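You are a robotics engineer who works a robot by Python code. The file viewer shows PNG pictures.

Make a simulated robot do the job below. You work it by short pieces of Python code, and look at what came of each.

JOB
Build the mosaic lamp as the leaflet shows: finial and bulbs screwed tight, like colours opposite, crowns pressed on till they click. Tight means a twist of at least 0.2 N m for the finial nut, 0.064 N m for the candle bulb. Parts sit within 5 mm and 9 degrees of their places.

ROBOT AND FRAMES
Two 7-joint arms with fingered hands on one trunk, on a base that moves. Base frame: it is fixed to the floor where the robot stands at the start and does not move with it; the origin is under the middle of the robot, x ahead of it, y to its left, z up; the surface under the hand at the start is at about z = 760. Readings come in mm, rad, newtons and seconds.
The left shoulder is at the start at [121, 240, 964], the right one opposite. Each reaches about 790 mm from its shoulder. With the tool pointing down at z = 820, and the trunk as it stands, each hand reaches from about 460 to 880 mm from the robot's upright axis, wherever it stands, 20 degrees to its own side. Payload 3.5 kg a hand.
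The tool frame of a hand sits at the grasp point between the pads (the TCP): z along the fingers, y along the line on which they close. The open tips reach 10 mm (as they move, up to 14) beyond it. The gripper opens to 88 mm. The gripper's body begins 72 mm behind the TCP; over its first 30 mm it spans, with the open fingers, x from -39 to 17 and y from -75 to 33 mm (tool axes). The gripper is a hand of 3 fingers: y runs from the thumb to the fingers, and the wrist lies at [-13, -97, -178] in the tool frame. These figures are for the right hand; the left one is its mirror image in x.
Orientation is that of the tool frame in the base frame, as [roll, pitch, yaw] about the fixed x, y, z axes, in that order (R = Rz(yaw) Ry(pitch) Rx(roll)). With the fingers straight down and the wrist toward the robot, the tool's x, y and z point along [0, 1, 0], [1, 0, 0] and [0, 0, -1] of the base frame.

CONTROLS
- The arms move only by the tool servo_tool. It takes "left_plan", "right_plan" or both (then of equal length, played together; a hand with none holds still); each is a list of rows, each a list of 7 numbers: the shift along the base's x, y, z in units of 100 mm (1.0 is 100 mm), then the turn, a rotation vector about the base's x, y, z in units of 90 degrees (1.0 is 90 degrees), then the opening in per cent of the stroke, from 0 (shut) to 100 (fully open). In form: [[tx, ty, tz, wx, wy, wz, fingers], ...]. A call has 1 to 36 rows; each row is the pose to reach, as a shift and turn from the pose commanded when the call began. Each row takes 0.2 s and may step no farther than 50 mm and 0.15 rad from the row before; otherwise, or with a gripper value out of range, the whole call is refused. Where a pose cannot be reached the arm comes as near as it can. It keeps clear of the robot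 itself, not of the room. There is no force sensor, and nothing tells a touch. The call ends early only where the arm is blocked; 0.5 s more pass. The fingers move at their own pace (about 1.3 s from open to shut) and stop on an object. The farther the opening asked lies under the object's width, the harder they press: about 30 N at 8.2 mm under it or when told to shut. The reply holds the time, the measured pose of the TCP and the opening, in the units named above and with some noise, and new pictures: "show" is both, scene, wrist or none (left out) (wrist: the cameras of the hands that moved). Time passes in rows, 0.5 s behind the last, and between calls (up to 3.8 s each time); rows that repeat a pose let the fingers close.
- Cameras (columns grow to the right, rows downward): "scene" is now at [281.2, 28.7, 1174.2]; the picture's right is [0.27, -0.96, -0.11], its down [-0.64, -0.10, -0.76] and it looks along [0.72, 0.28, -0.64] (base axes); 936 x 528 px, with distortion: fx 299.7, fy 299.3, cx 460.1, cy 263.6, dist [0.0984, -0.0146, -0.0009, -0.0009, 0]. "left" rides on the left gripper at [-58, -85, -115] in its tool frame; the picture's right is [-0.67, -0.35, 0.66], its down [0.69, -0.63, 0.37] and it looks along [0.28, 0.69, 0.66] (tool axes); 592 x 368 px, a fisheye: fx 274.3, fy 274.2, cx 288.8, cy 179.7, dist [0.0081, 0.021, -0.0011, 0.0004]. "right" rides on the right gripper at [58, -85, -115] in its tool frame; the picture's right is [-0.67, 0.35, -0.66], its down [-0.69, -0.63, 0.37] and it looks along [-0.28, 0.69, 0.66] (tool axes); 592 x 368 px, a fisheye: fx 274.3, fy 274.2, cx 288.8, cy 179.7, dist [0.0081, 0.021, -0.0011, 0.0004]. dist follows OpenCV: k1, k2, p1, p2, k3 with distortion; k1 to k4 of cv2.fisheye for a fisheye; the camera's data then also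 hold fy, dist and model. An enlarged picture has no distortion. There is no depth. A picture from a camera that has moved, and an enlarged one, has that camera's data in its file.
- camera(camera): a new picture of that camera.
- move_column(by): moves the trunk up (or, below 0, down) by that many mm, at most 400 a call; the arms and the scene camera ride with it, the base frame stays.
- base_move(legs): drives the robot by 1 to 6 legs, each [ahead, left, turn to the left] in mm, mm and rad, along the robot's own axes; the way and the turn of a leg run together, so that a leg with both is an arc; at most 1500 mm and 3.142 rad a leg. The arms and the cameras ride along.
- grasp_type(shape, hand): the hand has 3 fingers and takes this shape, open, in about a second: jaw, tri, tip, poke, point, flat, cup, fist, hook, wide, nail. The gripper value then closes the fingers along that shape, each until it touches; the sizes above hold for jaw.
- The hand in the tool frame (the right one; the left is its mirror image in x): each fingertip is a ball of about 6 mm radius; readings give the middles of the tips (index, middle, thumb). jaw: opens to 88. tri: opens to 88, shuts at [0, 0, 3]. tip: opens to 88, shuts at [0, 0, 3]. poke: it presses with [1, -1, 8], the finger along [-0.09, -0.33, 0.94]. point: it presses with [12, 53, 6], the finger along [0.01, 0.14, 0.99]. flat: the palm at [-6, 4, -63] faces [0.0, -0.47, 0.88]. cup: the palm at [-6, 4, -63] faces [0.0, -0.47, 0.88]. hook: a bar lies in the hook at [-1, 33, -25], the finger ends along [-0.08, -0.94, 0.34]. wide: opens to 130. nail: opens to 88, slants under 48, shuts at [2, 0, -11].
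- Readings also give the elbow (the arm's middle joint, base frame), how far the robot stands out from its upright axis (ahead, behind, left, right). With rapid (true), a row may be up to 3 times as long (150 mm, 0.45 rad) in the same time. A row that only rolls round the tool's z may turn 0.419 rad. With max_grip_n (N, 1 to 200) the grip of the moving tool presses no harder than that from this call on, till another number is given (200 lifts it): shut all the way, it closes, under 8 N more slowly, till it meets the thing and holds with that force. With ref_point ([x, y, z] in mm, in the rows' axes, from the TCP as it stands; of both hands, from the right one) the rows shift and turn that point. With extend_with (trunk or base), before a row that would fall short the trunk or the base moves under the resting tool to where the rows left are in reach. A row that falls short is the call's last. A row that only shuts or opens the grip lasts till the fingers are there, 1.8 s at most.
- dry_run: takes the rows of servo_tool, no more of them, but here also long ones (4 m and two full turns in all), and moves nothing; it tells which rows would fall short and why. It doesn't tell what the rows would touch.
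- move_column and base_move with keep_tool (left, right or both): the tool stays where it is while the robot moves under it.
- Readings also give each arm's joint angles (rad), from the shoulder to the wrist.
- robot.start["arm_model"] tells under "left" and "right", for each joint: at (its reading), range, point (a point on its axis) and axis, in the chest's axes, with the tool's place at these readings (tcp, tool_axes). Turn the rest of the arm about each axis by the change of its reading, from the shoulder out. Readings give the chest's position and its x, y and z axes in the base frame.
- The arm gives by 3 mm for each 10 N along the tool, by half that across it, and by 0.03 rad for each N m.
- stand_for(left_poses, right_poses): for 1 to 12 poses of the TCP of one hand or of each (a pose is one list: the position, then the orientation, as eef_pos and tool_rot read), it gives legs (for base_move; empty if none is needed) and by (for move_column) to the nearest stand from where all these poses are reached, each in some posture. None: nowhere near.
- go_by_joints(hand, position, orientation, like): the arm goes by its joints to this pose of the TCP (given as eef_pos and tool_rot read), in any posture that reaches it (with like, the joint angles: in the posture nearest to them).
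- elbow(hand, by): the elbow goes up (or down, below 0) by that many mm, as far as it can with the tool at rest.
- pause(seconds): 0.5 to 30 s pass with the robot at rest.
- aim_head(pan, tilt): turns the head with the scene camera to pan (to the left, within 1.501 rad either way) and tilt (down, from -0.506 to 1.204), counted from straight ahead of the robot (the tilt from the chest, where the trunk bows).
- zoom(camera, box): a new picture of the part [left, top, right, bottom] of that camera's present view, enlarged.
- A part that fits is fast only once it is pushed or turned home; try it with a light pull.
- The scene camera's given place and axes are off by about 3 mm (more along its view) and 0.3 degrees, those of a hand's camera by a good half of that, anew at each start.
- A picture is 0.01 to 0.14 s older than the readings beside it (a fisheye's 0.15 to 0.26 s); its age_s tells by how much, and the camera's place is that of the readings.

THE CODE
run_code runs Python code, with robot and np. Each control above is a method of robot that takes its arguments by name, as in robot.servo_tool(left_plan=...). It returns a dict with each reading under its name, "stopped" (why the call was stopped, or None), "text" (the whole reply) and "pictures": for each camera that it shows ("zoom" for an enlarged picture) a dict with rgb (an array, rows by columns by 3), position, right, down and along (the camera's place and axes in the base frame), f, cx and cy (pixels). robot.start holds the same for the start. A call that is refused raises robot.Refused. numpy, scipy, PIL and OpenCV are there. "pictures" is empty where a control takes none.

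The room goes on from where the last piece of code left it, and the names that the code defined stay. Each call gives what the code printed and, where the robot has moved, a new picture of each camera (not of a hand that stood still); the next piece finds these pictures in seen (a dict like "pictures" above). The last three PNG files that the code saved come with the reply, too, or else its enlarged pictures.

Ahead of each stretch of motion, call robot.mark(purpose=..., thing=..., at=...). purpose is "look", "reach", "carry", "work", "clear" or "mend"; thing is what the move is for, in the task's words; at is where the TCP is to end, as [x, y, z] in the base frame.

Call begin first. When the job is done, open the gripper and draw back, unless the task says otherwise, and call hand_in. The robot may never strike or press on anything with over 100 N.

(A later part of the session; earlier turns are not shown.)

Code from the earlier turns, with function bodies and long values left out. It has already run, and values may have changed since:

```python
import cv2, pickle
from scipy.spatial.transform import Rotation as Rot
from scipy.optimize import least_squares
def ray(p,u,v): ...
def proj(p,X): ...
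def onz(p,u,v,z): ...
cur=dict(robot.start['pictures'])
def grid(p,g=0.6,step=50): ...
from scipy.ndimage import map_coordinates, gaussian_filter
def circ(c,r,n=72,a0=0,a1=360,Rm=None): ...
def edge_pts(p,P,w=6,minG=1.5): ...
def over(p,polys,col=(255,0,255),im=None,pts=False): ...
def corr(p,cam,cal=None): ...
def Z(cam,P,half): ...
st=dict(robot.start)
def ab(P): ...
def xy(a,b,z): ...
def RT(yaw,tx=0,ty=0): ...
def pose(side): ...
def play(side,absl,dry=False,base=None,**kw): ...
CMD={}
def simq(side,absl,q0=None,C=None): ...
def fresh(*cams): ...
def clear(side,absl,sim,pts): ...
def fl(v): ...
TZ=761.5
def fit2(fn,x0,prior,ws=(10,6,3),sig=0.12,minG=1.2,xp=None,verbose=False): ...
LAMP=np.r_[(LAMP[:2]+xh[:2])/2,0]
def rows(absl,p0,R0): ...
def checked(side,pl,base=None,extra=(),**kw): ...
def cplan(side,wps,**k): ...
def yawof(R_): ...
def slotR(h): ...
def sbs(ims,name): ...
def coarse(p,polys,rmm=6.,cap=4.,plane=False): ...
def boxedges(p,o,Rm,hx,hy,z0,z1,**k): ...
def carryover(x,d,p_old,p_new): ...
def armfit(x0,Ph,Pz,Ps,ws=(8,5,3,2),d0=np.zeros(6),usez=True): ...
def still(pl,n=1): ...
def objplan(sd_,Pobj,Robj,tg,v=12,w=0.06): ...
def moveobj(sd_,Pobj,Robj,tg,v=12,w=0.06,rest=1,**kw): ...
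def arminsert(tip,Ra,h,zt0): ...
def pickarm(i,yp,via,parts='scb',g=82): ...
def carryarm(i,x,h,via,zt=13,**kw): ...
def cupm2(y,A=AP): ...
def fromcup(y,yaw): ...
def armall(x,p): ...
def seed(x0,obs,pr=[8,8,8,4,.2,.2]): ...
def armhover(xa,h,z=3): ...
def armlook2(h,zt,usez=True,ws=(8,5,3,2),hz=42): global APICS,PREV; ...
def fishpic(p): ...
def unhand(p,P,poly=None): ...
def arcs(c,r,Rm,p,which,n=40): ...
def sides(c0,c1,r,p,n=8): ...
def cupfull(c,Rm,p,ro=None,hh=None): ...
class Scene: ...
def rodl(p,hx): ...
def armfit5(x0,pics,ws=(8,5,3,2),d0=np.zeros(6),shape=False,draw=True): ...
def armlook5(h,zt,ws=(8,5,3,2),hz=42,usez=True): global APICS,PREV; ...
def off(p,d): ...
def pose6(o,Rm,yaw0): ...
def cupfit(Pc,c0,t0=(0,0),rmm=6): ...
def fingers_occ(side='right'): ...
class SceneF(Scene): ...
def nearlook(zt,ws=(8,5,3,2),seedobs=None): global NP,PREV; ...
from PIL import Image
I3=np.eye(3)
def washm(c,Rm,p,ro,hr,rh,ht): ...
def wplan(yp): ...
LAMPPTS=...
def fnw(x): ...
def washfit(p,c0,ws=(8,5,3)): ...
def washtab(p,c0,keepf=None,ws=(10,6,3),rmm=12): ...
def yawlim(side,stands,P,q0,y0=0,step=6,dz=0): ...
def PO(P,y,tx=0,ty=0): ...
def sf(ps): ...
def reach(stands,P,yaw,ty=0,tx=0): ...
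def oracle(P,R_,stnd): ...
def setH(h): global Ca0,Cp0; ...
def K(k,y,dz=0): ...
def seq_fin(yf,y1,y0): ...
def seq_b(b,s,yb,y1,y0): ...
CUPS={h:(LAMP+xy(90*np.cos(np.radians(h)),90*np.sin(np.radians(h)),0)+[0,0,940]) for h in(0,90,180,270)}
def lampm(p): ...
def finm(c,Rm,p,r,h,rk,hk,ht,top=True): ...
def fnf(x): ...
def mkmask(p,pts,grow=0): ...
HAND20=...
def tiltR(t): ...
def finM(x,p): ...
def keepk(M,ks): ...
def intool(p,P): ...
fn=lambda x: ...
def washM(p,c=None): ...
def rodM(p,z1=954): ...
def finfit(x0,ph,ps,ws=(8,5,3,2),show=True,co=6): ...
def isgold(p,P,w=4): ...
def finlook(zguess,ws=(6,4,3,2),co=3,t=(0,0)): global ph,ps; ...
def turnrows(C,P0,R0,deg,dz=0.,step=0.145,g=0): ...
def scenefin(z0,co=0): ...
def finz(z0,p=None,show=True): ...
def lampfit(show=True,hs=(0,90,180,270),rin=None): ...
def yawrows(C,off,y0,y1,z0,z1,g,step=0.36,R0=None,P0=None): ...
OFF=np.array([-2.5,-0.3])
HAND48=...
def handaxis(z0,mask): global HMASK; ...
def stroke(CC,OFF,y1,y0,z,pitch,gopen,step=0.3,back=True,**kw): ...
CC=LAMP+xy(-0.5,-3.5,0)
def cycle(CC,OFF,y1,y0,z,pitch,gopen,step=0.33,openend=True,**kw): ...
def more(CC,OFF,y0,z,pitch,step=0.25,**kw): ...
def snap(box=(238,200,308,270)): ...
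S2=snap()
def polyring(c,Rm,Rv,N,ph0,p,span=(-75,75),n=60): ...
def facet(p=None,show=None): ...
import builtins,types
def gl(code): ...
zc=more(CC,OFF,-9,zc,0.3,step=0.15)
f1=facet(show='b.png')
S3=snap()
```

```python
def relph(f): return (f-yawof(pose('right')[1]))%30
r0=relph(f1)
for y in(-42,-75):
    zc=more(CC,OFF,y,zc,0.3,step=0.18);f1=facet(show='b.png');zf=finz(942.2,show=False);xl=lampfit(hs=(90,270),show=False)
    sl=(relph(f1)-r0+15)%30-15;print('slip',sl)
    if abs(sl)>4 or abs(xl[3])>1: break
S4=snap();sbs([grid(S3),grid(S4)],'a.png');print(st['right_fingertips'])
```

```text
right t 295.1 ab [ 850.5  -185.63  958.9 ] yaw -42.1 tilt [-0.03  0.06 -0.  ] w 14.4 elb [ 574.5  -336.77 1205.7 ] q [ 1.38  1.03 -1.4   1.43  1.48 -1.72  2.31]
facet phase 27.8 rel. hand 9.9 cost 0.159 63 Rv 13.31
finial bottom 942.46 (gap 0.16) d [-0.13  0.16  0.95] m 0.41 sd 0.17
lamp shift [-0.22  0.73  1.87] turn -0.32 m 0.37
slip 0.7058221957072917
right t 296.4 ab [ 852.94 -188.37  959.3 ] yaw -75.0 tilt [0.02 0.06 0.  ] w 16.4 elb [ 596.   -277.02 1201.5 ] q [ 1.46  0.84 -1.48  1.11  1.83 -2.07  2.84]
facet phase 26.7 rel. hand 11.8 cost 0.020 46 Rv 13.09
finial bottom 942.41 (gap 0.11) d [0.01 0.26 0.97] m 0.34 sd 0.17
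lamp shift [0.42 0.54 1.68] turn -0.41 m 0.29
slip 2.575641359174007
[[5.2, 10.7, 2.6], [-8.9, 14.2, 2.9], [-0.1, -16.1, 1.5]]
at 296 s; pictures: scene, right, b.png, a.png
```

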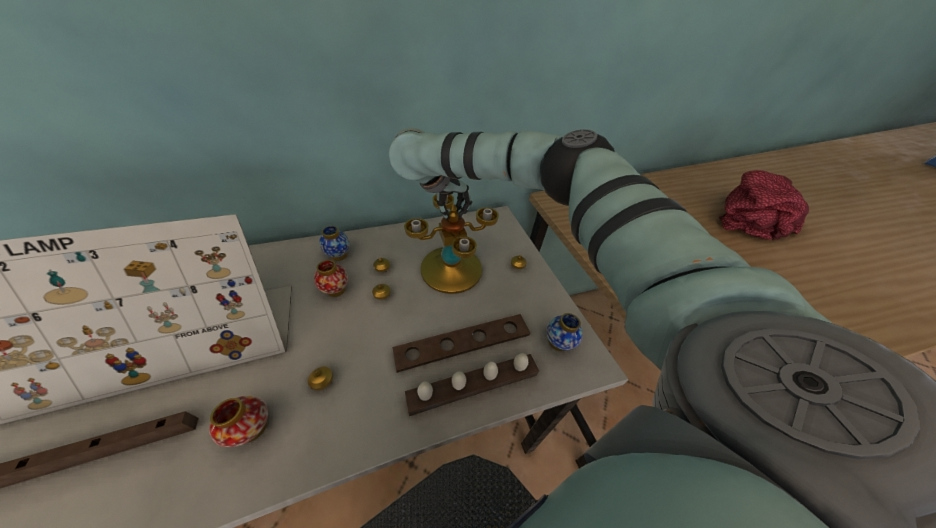

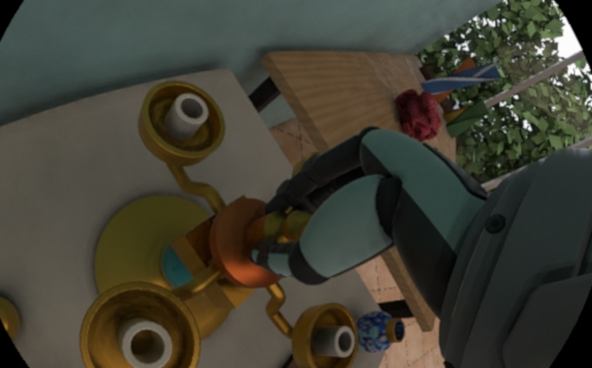

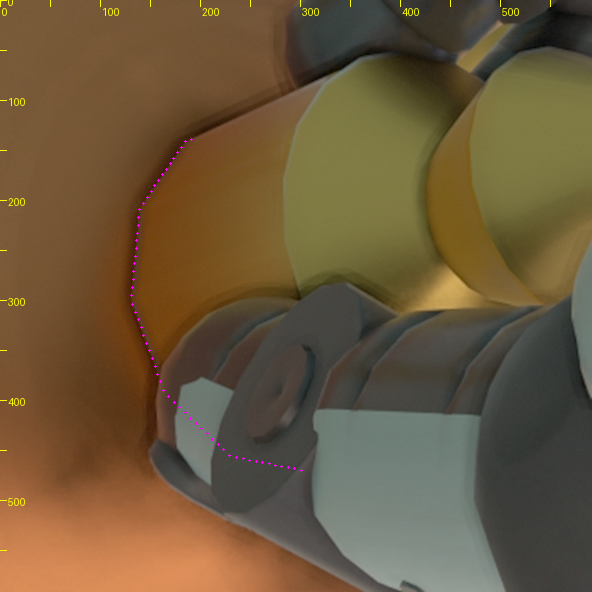

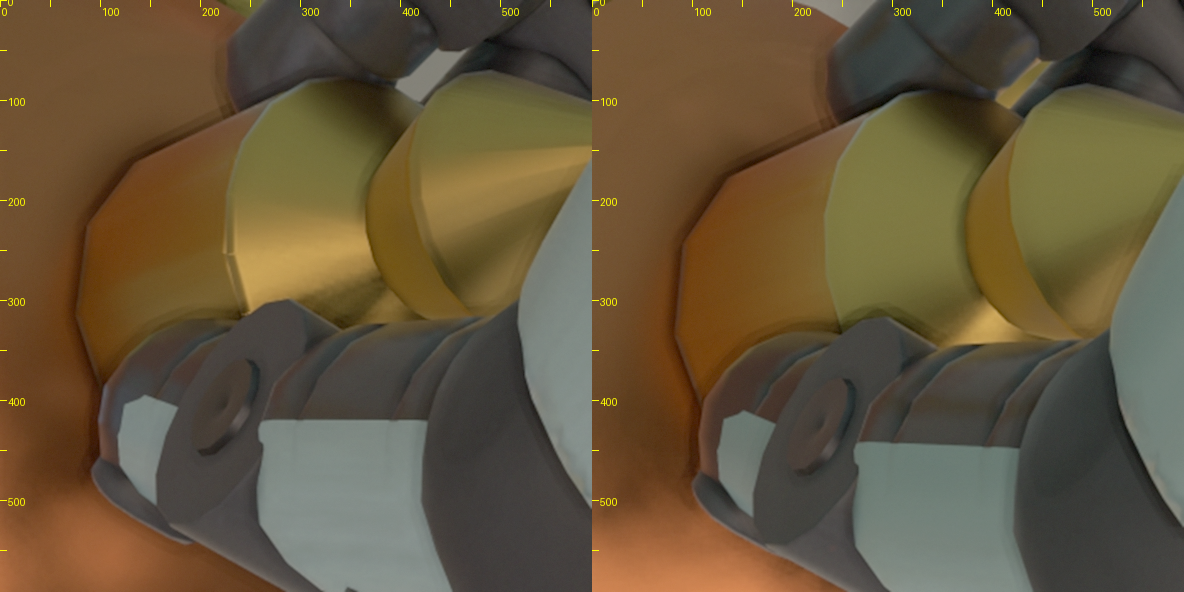

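```python
def rawpic():
    ims=[]
    for k in range(3): fresh('right');ims.append(cur['right']['rgb'].astype(float))
    q=dict(cur['right']);q['rgb']=np.mean(ims,0);return q
def handmotion(pa,pb,show=False,extra=None):
    "small motion of the hand between two pictures, from the lamp's cups, base and table things"
    ca=corr(pa,'right');P=[]
    for h in CUPS: P+=[circ(CUPS[h]+[0,0,2],r,n=40) for r in(27.7,24.6)]+[circ(CUPS[h]+[0,0,11],r,n=24) for r in(11,7.3)]
    P+=[circ(LAMP+[0,0,TZ+6],88,n=120)]
    A=cv2.cvtColor(pa['rgb'].astype(np.uint8),cv2.COLOR_RGB2GRAY);B=cv2.cvtColor(pb['rgb'].astype(np.uint8),cv2.COLOR_RGB2GRAY)
    ga=gaussian_filter(pa['rgb'].mean(2),0.8);gb=gaussian_filter(pb['rgb'].mean(2),0.8);gb*=ga.mean()/gb.mean()
    P=np.vstack(P);hm=np.array([cv2.pointPolygonTest(HAND48,(float(u),float(v)),True) for u,v in proj(ca,P)]);uv=proj(ca,P)
    P=P[(hm<-12)&(uv[:,0]>10)&(uv[:,0]<360)&(uv[:,1]>10)&(uv[:,1]<358)&~((uv[:,0]>260)&(uv[:,1]>120)&(uv[:,1]<300))]
    far=np.array([(lambda o,d:o+d*3000)(*ray(ca,u,v)) for u in range(470,560,5) for v in range(40,135,5)]) if extra else np.zeros((0,3))
    offs=np.array([(i,j) for i in(-2,0,2) for j in(-2,0,2)]);tcp=pose('right')[0];P=np.vstack([P,far]);u0=proj(ca,P)
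    va=map_coordinates(ga,(u0[:,None]+offs).reshape(-1,2).T[::-1],order=3)
    def res(x):
        u1=proj(ca,tcp+Rot.from_rotvec(-x[3:]).apply(P-tcp-x[:3]));return map_coordinates(gb,(u1[:,None]+offs).reshape(-1,2).T[::-1],order=3)-va
    s=least_squares(res,np.zeros(6),x_scale=[1,1,1,.005,.005,.005],loss='soft_l1',f_scale=2,diff_step=None,jac='3-point')
    print('hand moved',ab(s.x[:3]),'turned deg',np.degrees(s.x[3:]),'rms',np.sqrt(np.mean(s.fun**2)).round(2),len(P),'-> twist %.2f Nm'%(-s.x[5]/0.03));return s.x
pa=rawpic();P0,R0=CMD['right'];play('right',[(P0,R0,46),(P0,R0,46)],base=CMD['right']);pb=rawpic()
handmotion(pa,pb);handmotion(pa,pb,extra=True);facet()
```

```text
right t 297.9 ab [ 850.96 -187.59  958.8 ] yaw -75.0 tilt [0.02 0.06 0.  ] w 38.6 elb [ 595.1  -278.65 1203.  ] q [ 1.46  0.84 -1.48  1.11  1.83 -2.07  2.84]
hand moved [-0.85 -0.37  0.98] turned deg [-0.01 -0.   -2.48] rms 5.87 383 -> twist 1.44 Nm
hand moved [-0.85 -0.37  0.97] turned deg [-0.04 -0.01 -2.42] rms 6.6 725 -> twist 1.41 Nm
facet phase 27.7 rel. hand 12.7 cost 0.019 62 Rv 13.01
at 298 s; pictures: scene, right, 783_zoom.png
```

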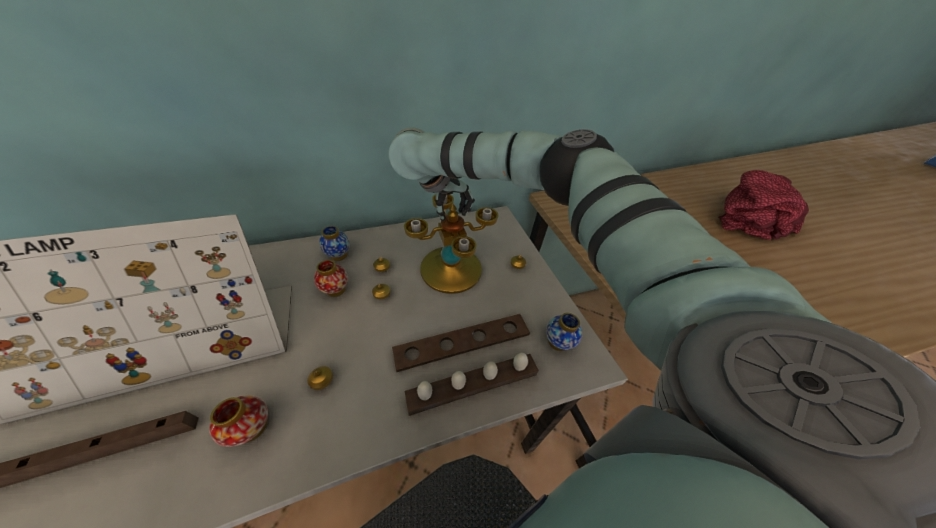

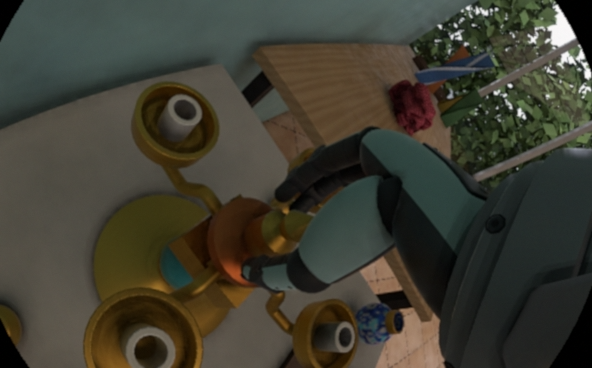

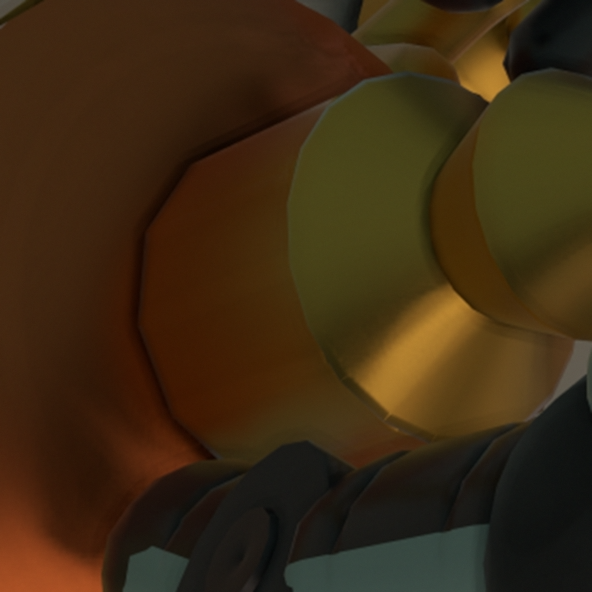

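```python
def more(CC,OFF,y0,z,pitch,step=0.25,rest=1,**kw):
    P0,R0=CMD['right'];yc=yawof(R0);z2=z-pitch*(yc-y0)/360
    checked('right',still(yawrows(CC,OFF,yc,y0,z,z2,0,step=step,P0=P0,R0=R0),rest),**kw);return z2
pl=yawrows(CC,OFF,-75,80,zc,zc,46,step=0.38);pl+=[(*pl[-1][:2],0)]
checked('right',pl);f1=facet();r0=relph(f1)
for y in(58,36,14):
    zc=more(CC,OFF,y,zc,0.5,step=0.18);f1=facet(show='b.png');xl=lampfit(hs=(90,270),show=False)
    sl=(relph(f1)-r0+5)%30-5;print('slip',sl)
    if abs(sl)>9 or abs(xl[3])>1.2: break
zf=finz(942.2,show=False);print(st['right_fingertips'])
```

```text
right t 301.4 ab [ 846.02 -189.4   958.4 ] yaw 80.0 tilt [-0.09 -0.17  0.  ] w 17.6 elb [ 559.28 -358.15 1159.7 ] q [ 1.14  1.03 -0.95  0.94  2.42 -1.44 -0.77]
facet phase 28.1 rel. hand 8.0 cost 0.326 73 Rv 13.24
right t 302.7 ab [ 845.62 -186.74  958.1 ] yaw 58.4 tilt [0.03 0.   0.  ] w 16.3 elb [ 545.57 -394.06 1175.5 ] q [ 1.12  1.18 -1.06  1.23  2.18 -1.05 -0.37]
facet phase 25.3 rel. hand 26.9 cost 0.093 65 Rv 12.92
lamp shift [0.6  0.49 1.6 ] turn -0.40 m 0.30
slip 18.890886006997874
finial bottom 942.32 (gap 0.02) d [0.08 0.05 0.63] m 0.45 sd 0.18
[[6.1, 12.4, 3.0], [-7.9, 14.7, 4.5], [-3.6, -15.8, 2.3]]
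at 303 s; pictures: scene, right, b.png
```

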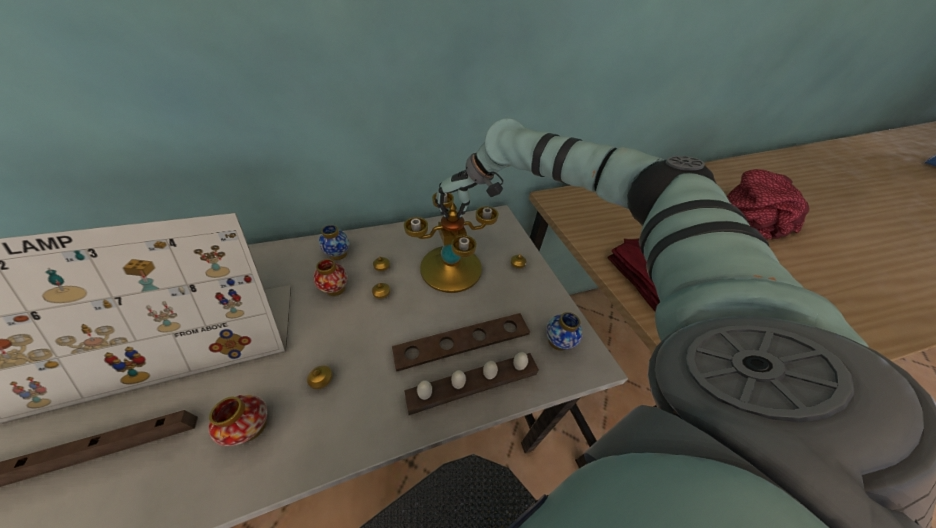

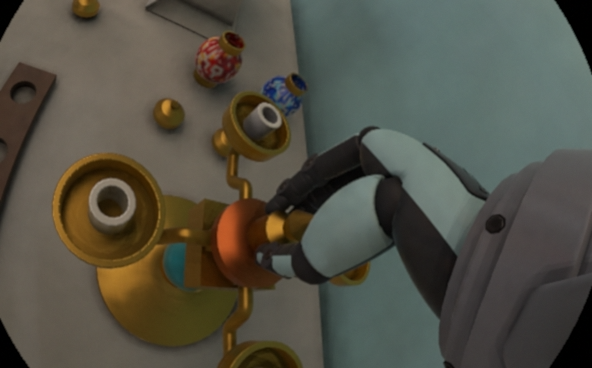

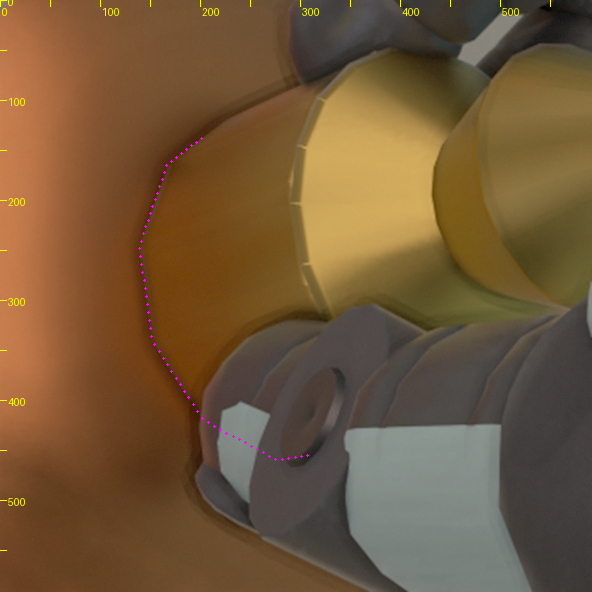

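```python
P0,R0=CMD['right']
pl=[(P0,R0,0)]+still(yawrows(CC,OFF,58,36,zc,zc,0,step=0.13,P0=P0,R0=R0),3)
checked('right',pl,max_grip_n=30)
f1=facet(show='b.png');xl=lampfit(hs=(90,270),show=False);zf=finz(942.2,show=False);print(st['right_fingertips'])
pa=rawpic()
```

```text
right t 304.4 ab [ 846.57 -183.57  958.3 ] yaw 36.5 tilt [-0.03  0.11 -0.  ] w 13.3 elb [ 536.38 -403.81 1201.7 ] q [ 1.19  1.26 -1.24  1.43  1.78 -0.82  0.26]
facet phase 3.6 rel. hand 27.1 cost 0.007 64 Rv 12.90
lamp shift [0.7  0.43 1.48] turn -0.45 m 0.31
finial bottom 942.37 (gap 0.07) d [-0.1   0.15  0.96] m 0.44 sd 0.17
[[4.2, 12.6, 3.0], [-7.9, 14.7, 4.5], [-1.8, -15.3, 2.2]]
at 304 s; pictures: scene, right, b.png
```

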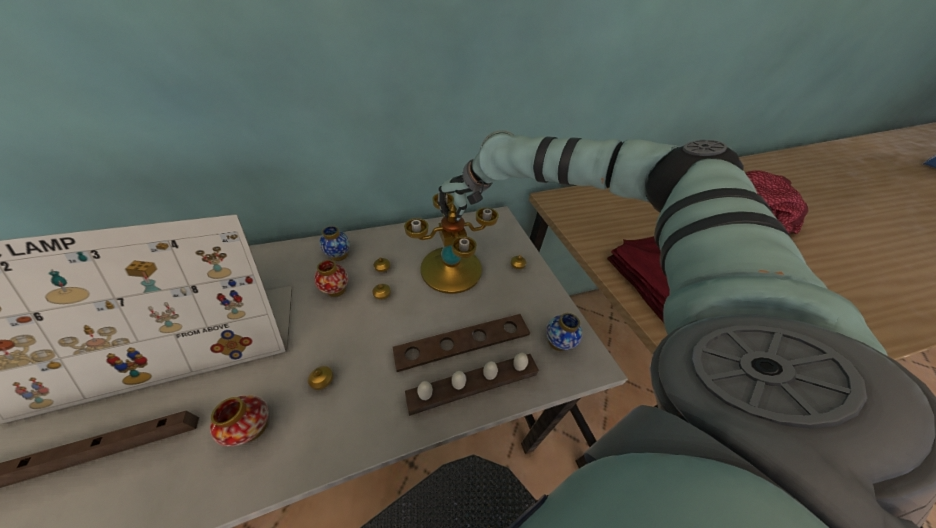

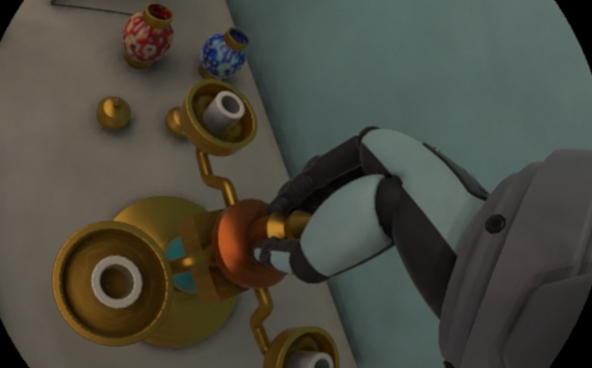

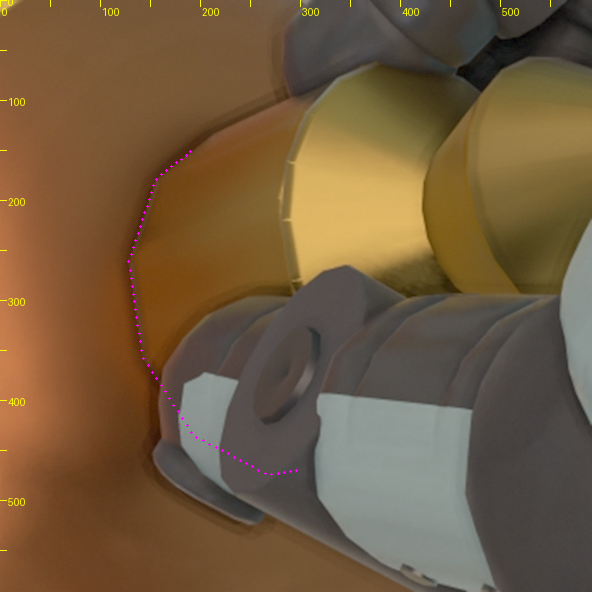

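```python
zc=more(CC,OFF,16,zc,0.,step=0.13,rest=3)
f1=facet(show='b.png');xl=lampfit(hs=(90,270),show=False);zf=finz(942.2,show=False);print(st['right_fingertips'])
pa=rawpic()
```

```text
right t 306.3 ab [ 850.06 -179.67  958.3 ] yaw 16.3 tilt [-0.26  0.23 -0.  ] w 5.1 elb [ 540.68 -399.99 1209.  ] q [ 1.25  1.26 -1.32  1.54  1.42 -0.9   0.96]
facet phase 19.4 rel. hand 3.1 cost 0.010 48 Rv 12.94
lamp shift [ 0.72 -0.77  1.34] turn -0.82 m 0.27
finial bottom 942.34 (gap 0.04) d [-0.27 -1.27  1.07] m 0.40 sd 0.17
[[4.0, 4.6, 1.6], [-11.4, 8.7, 3.9], [12.2, 12.8, -9.0]]
at 306 s; pictures: scene, right, b.png
```

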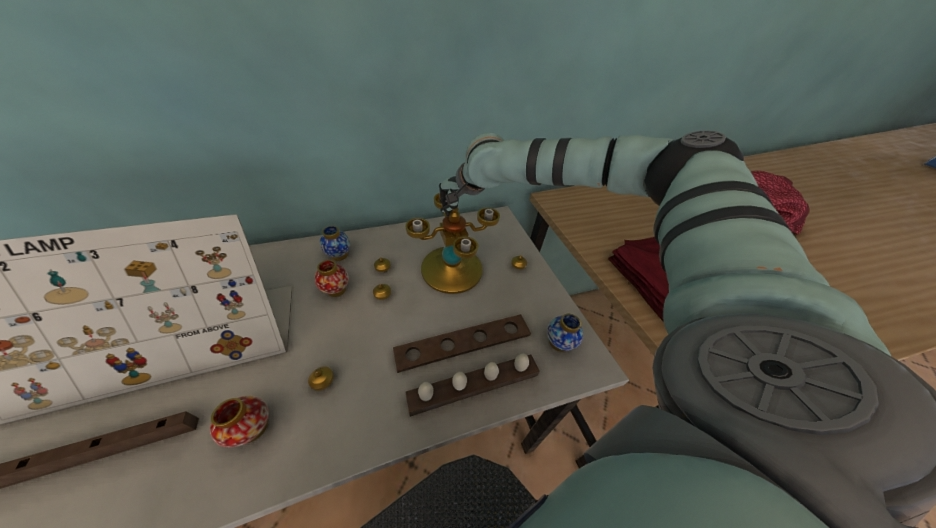

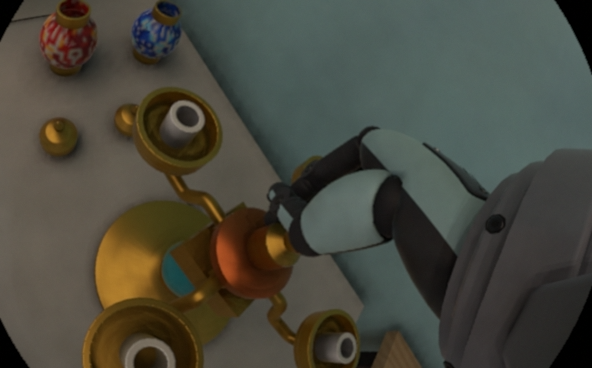

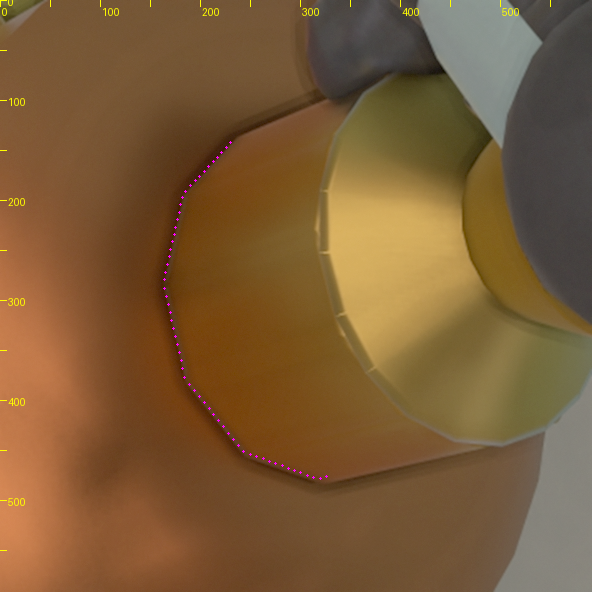

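```python
P0,R0=CMD['right'];P1=P0+R0@[7,0,0]
robot.mark(purpose='mend',thing='finial',at=fl(P1))
play('right',[(P0+R0@[4,0,0],R0,15),(P1,R0,30),(P1,R0,55),(P1,R0,55)],base=CMD['right'])
print(st['right_fingertips'])
f1=facet(show='b.png');xl=lampfit(hs=(90,180,270),show=False);zf=finz(942.2)
```

```text
right t 307.9 ab [ 846.15 -181.01  958.7 ] yaw 16.1 tilt [-0.09  0.06 -0.  ] w 48.3 elb [ 536.84 -399.71 1206.1 ] q [ 1.25  1.25 -1.32  1.54  1.41 -0.92  0.99]
[[5.5, 30.1, 4.1], [-10.1, 29.8, 3.9], [0.5, -31.2, 3.3]]
facet phase 19.6 rel. hand 3.6 cost 0.011 54 Rv 12.95
lamp shift [0.82 0.33 1.31] turn -0.33 m 0.34
finial bottom 942.50 (gap 0.20) d [-0.82  0.19  1.3 ] m 0.45 sd 0.17
at 308 s; pictures: scene, right, left, b.png, a.png
```

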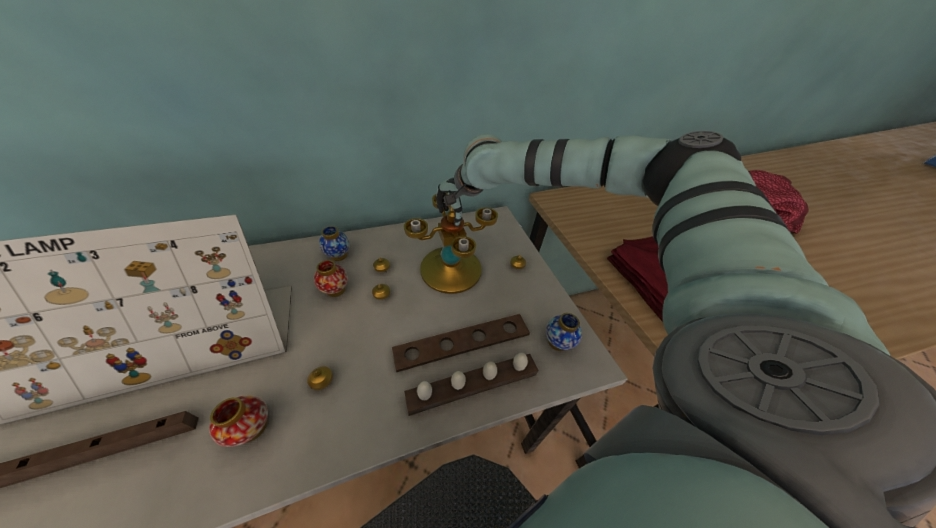

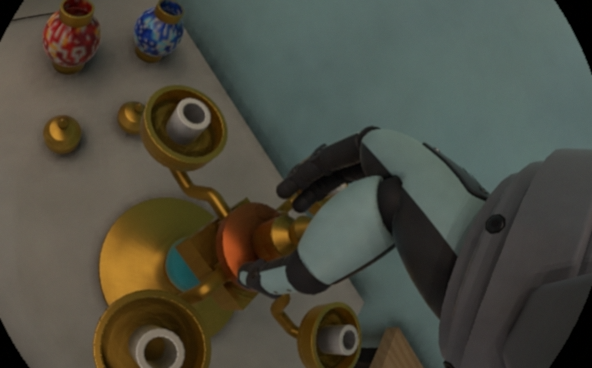

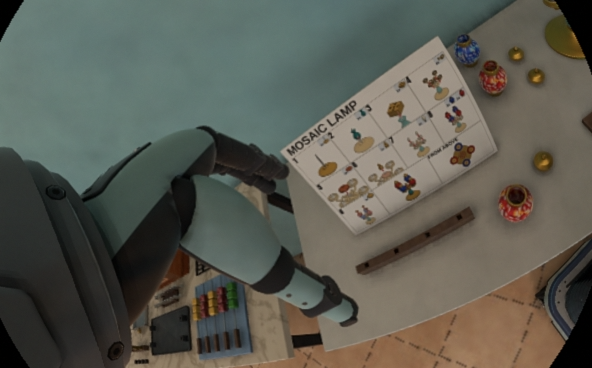

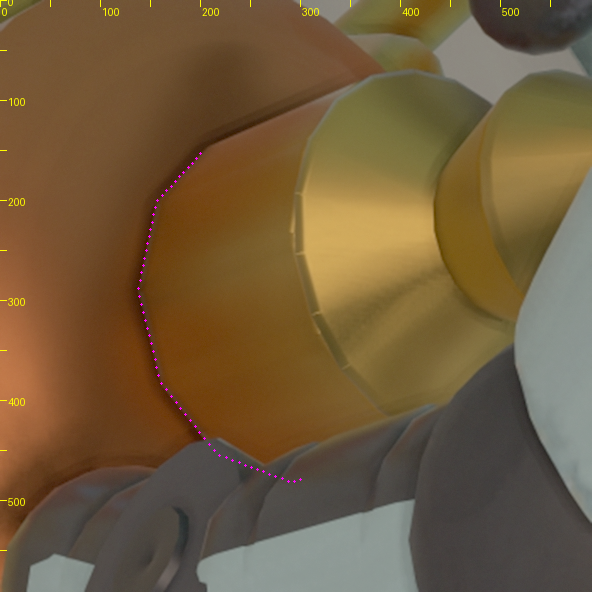

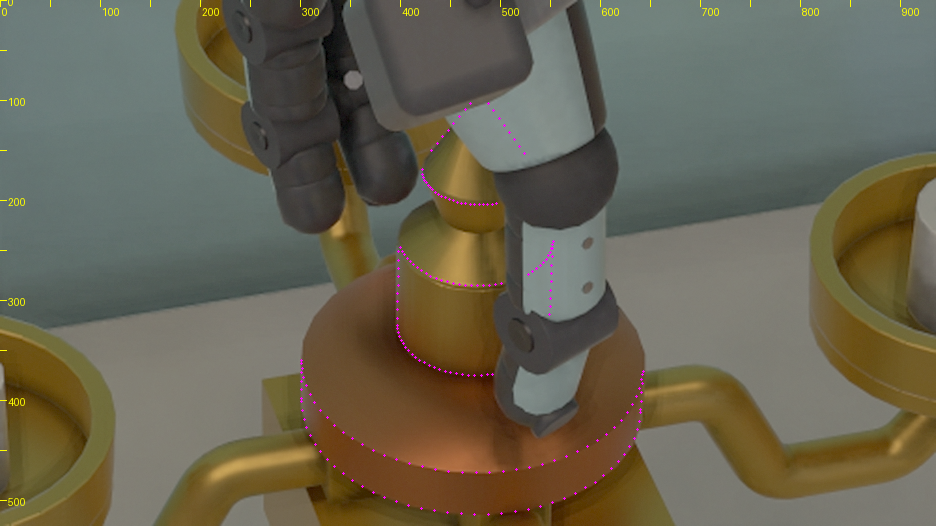

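```python
it=handaxis(942.4,HAND48);P0,R0=CMD['right'];C2=P0+R0@it;print(ab(C2-LAMP),ab(CC-LAMP))
OFF2=np.array([-2.2,-0.4])
robot.mark(purpose='work',thing='finial',at=fl(C2))
pl=yawrows(C2,OFF2,16,32,zc,zc,46,step=0.15,P0=P0,R0=R0);pl+=[pl[-1],(*pl[-1][:2],0)]
pl+=still(yawrows(C2,OFF2,32,14,zc,zc,0,step=0.11),3)
checked('right',pl,max_grip_n=24);print(st['right_fingertips'])
f1=facet(show='b.png');pa=rawpic()
```

```text
axis in tool [-8.78  0.34 14.92] d [  0.06  -0.46   0.84 942.41] m 0.58 [0.36 0.06 0.61 0.22]
[ -0.08  -2.63 941.77] [-0.5 -3.5  0. ]
right t 312.0 ab [ 848.09 -181.06  959.2 ] yaw 14.6 tilt [-0.21  0.11 -0.  ] w 12.9 elb [ 542.23 -396.46 1212.3 ] q [ 1.29  1.26 -1.37  1.55  1.41 -0.9   1.02]
[[1.8, 9.8, 2.1], [-10.2, 14.3, 3.1], [-3.5, -16.8, 1.4]]
facet phase 18.9 rel. hand 4.3 cost 0.009 58 Rv 12.94
at 312 s; pictures: scene, right, a.png, b.png
```

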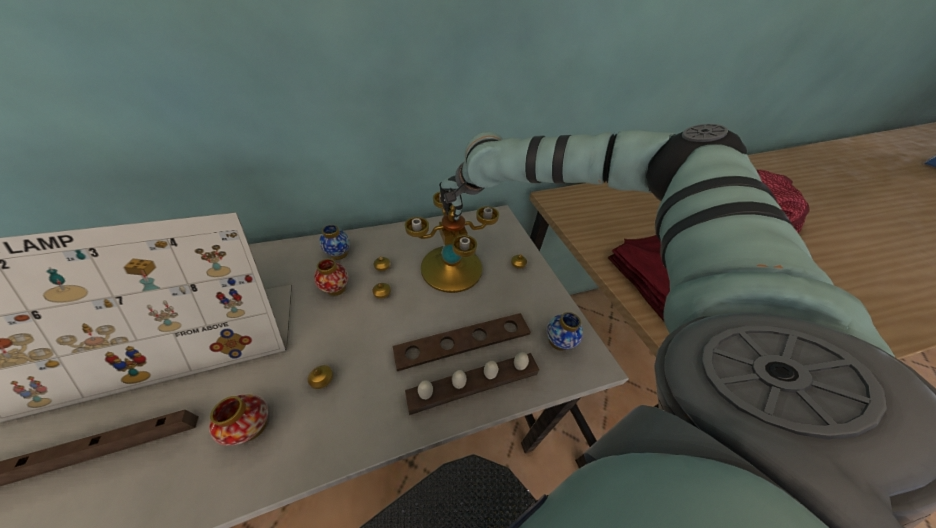

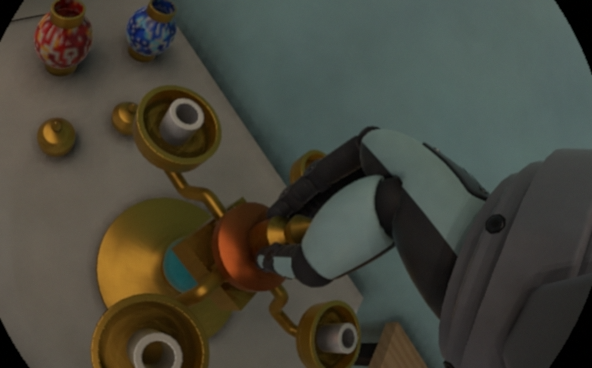

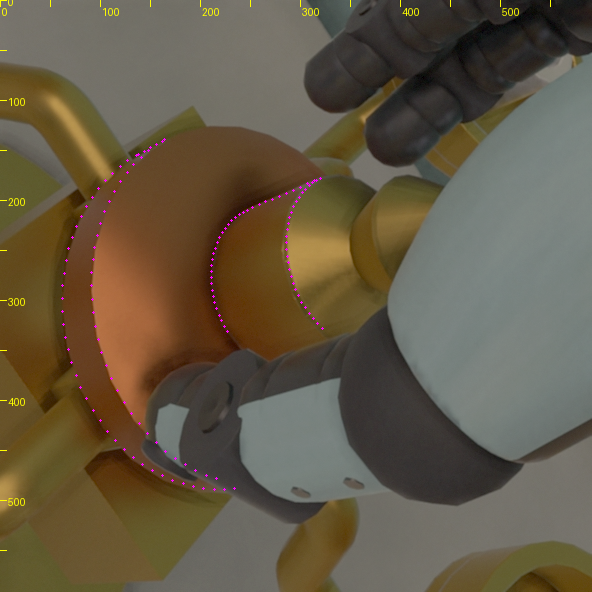

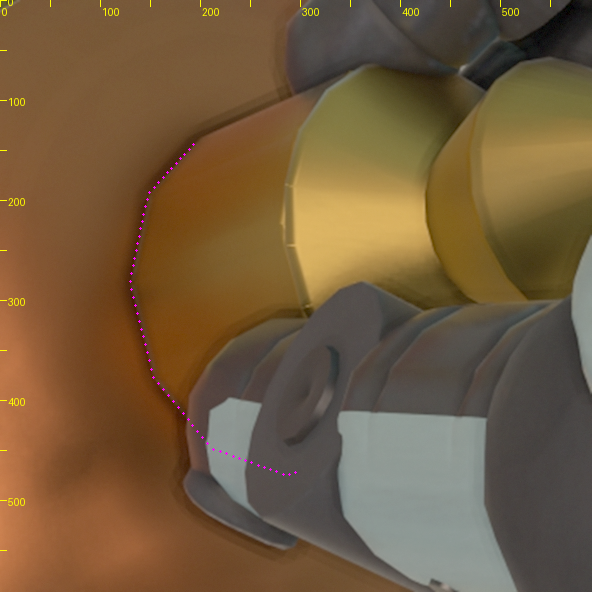

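```python
P0,R0=CMD['right'];robot.mark(purpose='clear',thing='finial',at=fl(P0+[0,0,90]))
play('right',[(P0,R0,52),(P0,R0,52),(P0,R0,52)],base=CMD['right']);pb=rawpic()
handmotion(pa,pb);facet()
# bulbs
fresh('scene');pB=Z('scene',xy(522,-160,805),75);grid(pB).save('a.png')
pB2=Z('scene',xy(522,-119,805),22);grid(pB2).save('b.png')
r=robot.zoom(camera='scene',box=[125,285,205,345]);Image.fromarray(r['pictures']['zoom']['rgb']).save('c.png')
```

```text
right t 314.3 ab [ 848.51 -187.11  957.5 ] yaw 14.2 tilt [ 0.03 -0.17 -0.  ] w 45.6 elb [ 539.74 -395.25 1215.5 ] q [ 1.29  1.27 -1.37  1.54  1.41 -0.91  1.03]
hand moved [ 0.68 -4.51 -0.27] turned deg [-0.19 -0.03 -0.44] rms 6.77 373 -> twist 0.26 Nm
facet phase 18.7 rel. hand 4.5 cost 0.008 71 Rv 12.98
at 314 s; pictures: scene, right, a.png, b.png, c.png
```

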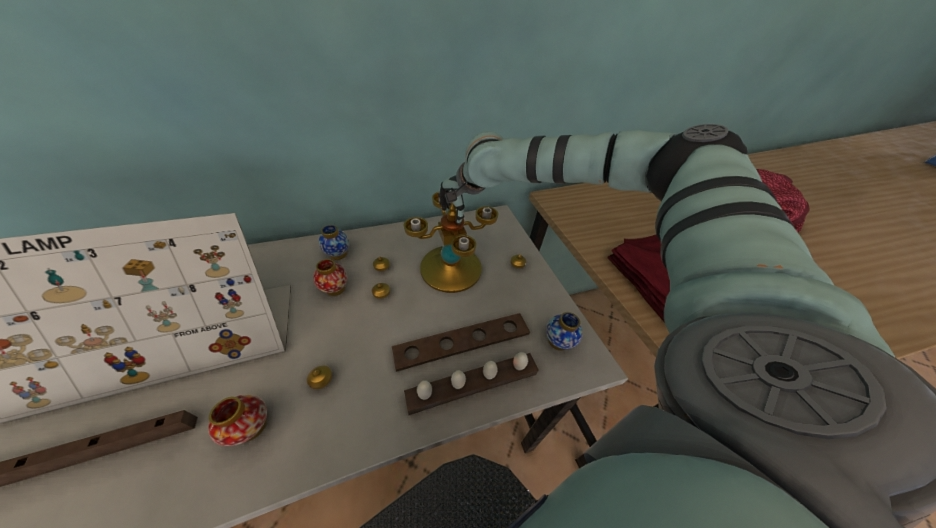

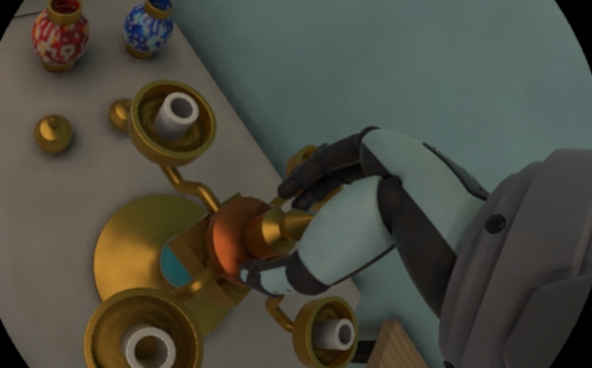

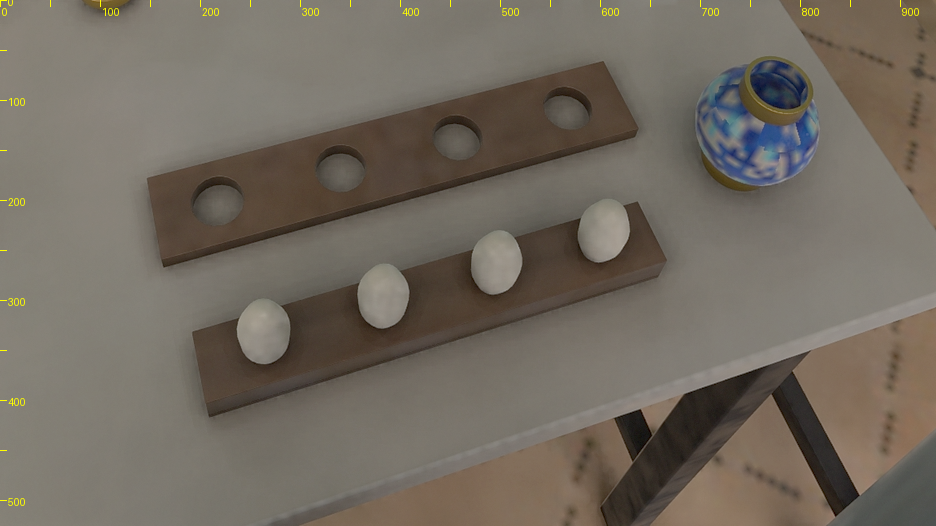

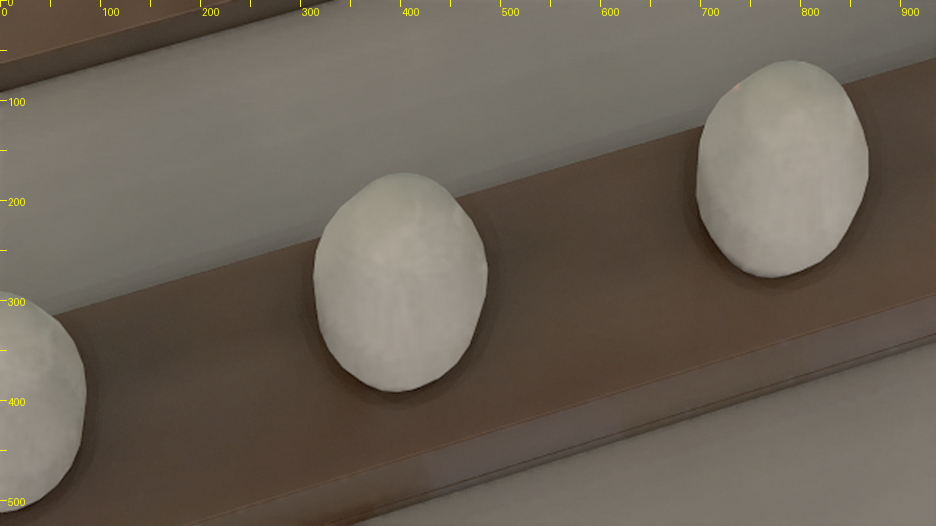

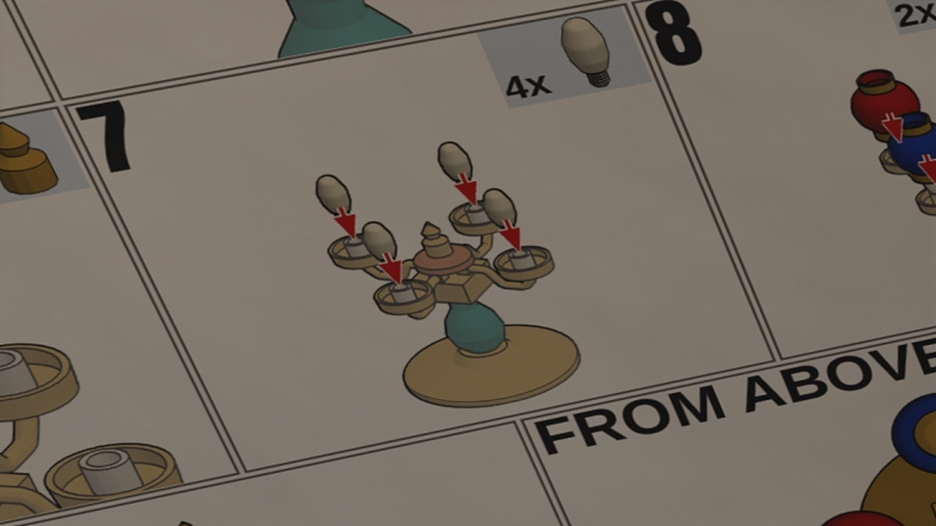

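```python
b0=onz(pB,210,416,TZ);b1=onz(pB,659,277,TZ);print(ab(b0),ab(b1))
for zt in (775,778,781,784): print(zt,[np.round(ab(onz(pB,u,v,zt))[:2],1) for u,v in((192,332),(638,202),(665,260),(208,404))])
```

```text
[502.75  -0.83 761.5 ] [ 501.6  -279.78  761.5 ]
775 [array([545.8,  -0.1]), array([ 545. , -283.9]), array([ 505.9, -282.7]), array([504.9,  -1.2])]
778 [array([544.6,  -0.1]), array([ 543.8, -282.6]), array([ 504.9, -281.4]), array([503.9,  -1.3])]
781 [array([543.5,  -0.2]), array([ 542.7, -281.3]), array([ 503.9, -280.1]), array([503. ,  -1.3])]
784 [array([542.3,  -0.2]), array([ 541.5, -280. ]), array([ 503. , -278.8]), array([502. ,  -1.4])]
at 314 s; pictures: none, as the robot has not moved
```

```python
from scipy.interpolate import PchipInterpolator
def sil(c,Rm,pr,p,K=64,rng_=(0,360)):
    "outline of a convex turned body; pr: rows (r,z)"
    pr=np.array(pr,float);t=np.radians(np.arange(0,360,4.));P=np.stack([pr[:,0,None]*np.cos(t),pr[:,0,None]*np.sin(t),pr[:,1,None]+0*t],-1).reshape(-1,3)@Rm.T+c
    uv=proj(p,P);ax=proj(p,np.array([c+Rm@[0,0,pr[:,1].min()],c+Rm@[0,0,pr[:,1].max()]]));a0=np.arctan2(*(ax[1]-ax[0])[::-1])
    an=a0+np.radians(np.linspace(*rng_,K,endpoint=False));s=uv@np.array([np.cos(an),np.sin(an)]);sc=p['f']/np.linalg.norm(c-p['position'])
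    w=np.exp((s-s.max(0))/(0.01*sc));return (w.T@P)/w.sum(0)[:,None]
def bprof(Rb,zb,zt,z0=0,r0=7.):
    up=np.radians(np.linspace(0,88,10));lo=np.linspace(0,1,8)[:-1]
    return np.r_[np.c_[r0+(Rb-r0)*np.sin(lo*np.pi/2),z0+(zb-z0)*lo],np.c_[Rb*np.cos(up),zb+(zt-zb)*np.sin(up)]]
BULB=[];BP=[]
for b in(-35,-105,-175,-245):
    p=Z('scene',xy(522.5,b,810),16);BP.append(p)
def fnb(x): return [(p,sil(xy(522.5,x[i],785),I3,bprof(*x[4:7]),p)) for i,p in enumerate(BP)]
x=np.r_[-35,-105,-175,-245,16,26,55.]
for i,p in enumerate(BP): x[i]+=ab(coarse(p,[fnb(x)[i][1]],8))[1]
x,m,sd=fit2(fnb,x,[5]*4+[3,8,10],ws=(25,15,8,4),minG=0.4);print(x,m,sd)
sbs([over(p,[l_],pts=True).crop((250,0,700,526)) for p,l_ in fnb(x)],'a.png')
```

```text
[ -37.93 -106.01 -174.1  -242.2    14.48   17.62   51.53] 0.9006900419717894 [0.19 0.19 0.2  0.18 0.11 0.58 0.62]
at 314 s; pictures: a.png
```

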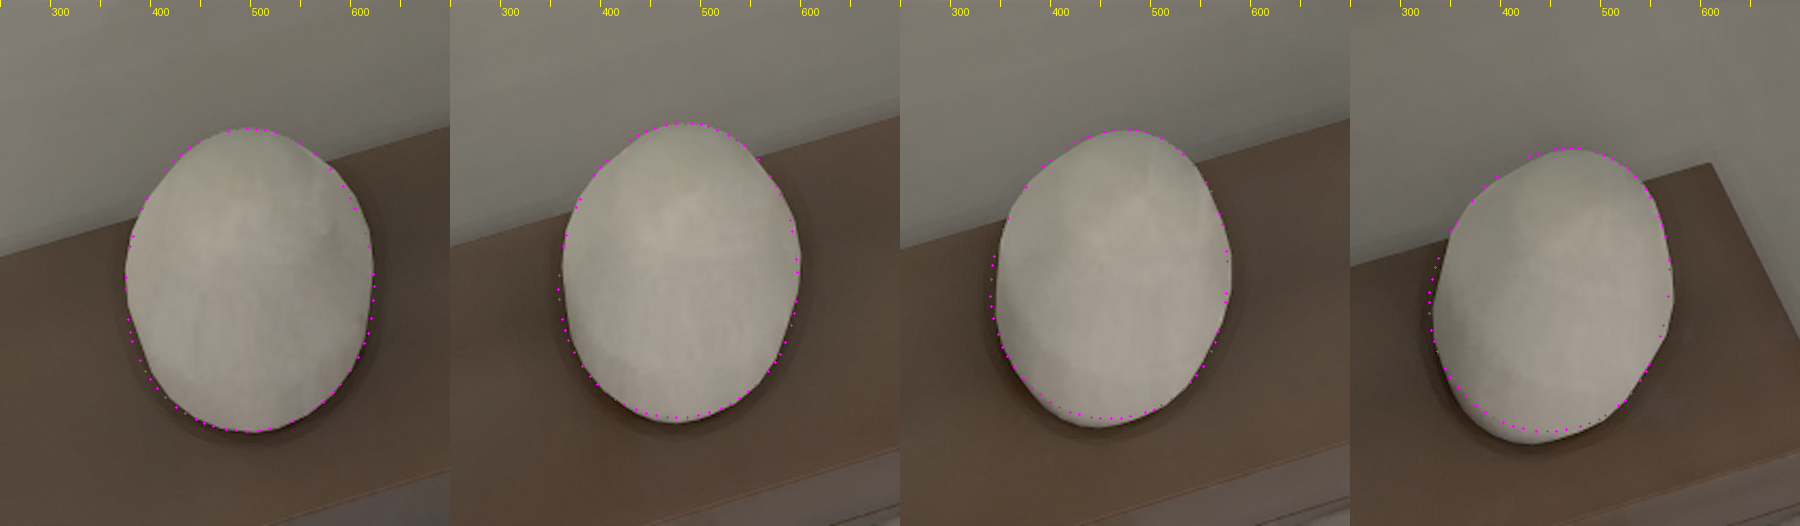

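```python
BULB=[xy(522.5,b,0) for b in x[:4]]
YB=90;P0,R0=CMD['right'];H1=BULB[0]+[0,0,858]+RT(YB)@[2.5,0,0]
pl=cplan('right',[dict(p=P0+[0,0,62],v=24),dict(p=xy(720,-130,1030),R=RT(50)),dict(p=H1+xy(30,-5,110),R=RT(YB),g=58),dict(p=H1+[0,0,35]),dict(p=H1,v=22)])
SOCK={h:CUPS[h]+[0,0,9] for h in CUPS}
ex=[(H1-[0,0,48],RT(YB),58),(H1+[0,0,130],RT(YB),0),(xy(750,-130,1075),RT(65),0),(SOCK[0]+[0,0,100],RT(45),0),(SOCK[0]+[0,0,25],RT(45),0),(SOCK[0]+[0,0,25],RT(0),0),(SOCK[0]+[0,0,25],RT(-50),0)]
print(len(pl));print(robot.dry_run(right_plan=rows(pl+ex,*CMD['right']))['text'].split('\n')[0])
sim=simq('right',pl);print([s[1] for s in sim].count(False),clear('right',pl,sim,LAMPPTS),ab(sim[-1][2][3]))
```

```text
19
every row is in reach
0 [295. 146.  59. 107.] [ 524.07 -405.61 1131.08]
at 314 s; pictures: scene
```

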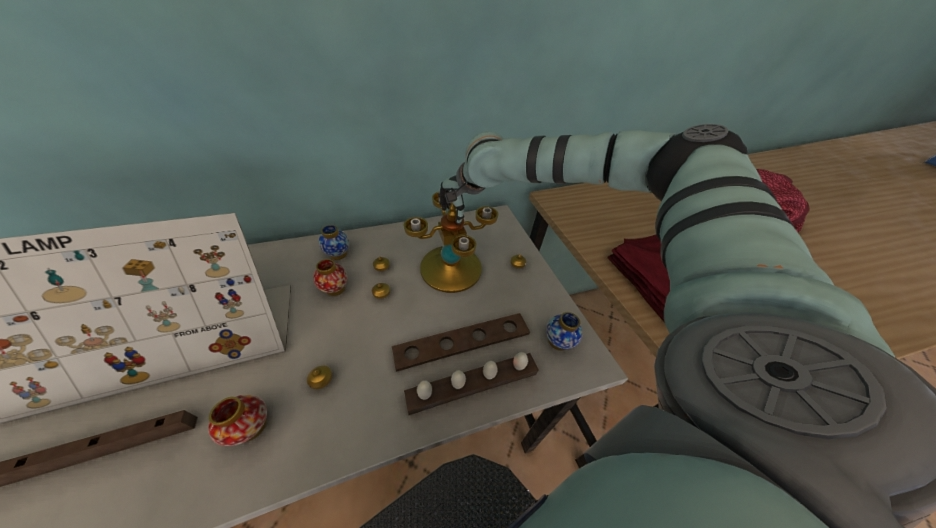

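```python
robot.mark(purpose='clear',thing='finial',at=fl(pl[3][0]))
pl=cplan('right',[dict(p=P0+[0,0,72],v=24),dict(p=xy(720,-130,1030),R=RT(50)),dict(p=H1+xy(30,-5,110),R=RT(YB),g=58),dict(p=H1+[0,0,35]),dict(p=H1,v=22)])
robot.mark(purpose='reach',thing='bulb',at=fl(H1-[0,0,48]))
checked('right',still(pl,2))
fresh('right','scene');pb1=Z('right',BULB[0]+[0,0,812],45);pb2=Z('right',BULB[1]+[0,0,812],50)
sbs([over(p,[sil(B+[0,0,785],I3,bprof(*x[4:7]),p)],pts=True) for p,B in((pb1,BULB[0]),(pb2,BULB[1]))],'a.png')
xl=lampfit()
```

```text
right t 318.8 ab [519.58 -33.14 857.6 ] yaw 89.9 tilt [-0.15 -0.17  0.  ] w 48.9 elb [ 522.36 -403.58 1126.7 ] q [ 0.93  1.15 -1.37  2.27  1.17 -0.76  0.3 ]
lamp shift [0.64 0.35 1.64] turn -0.40 m 0.34
at 319 s; pictures: scene, right, a.png, b.png
```

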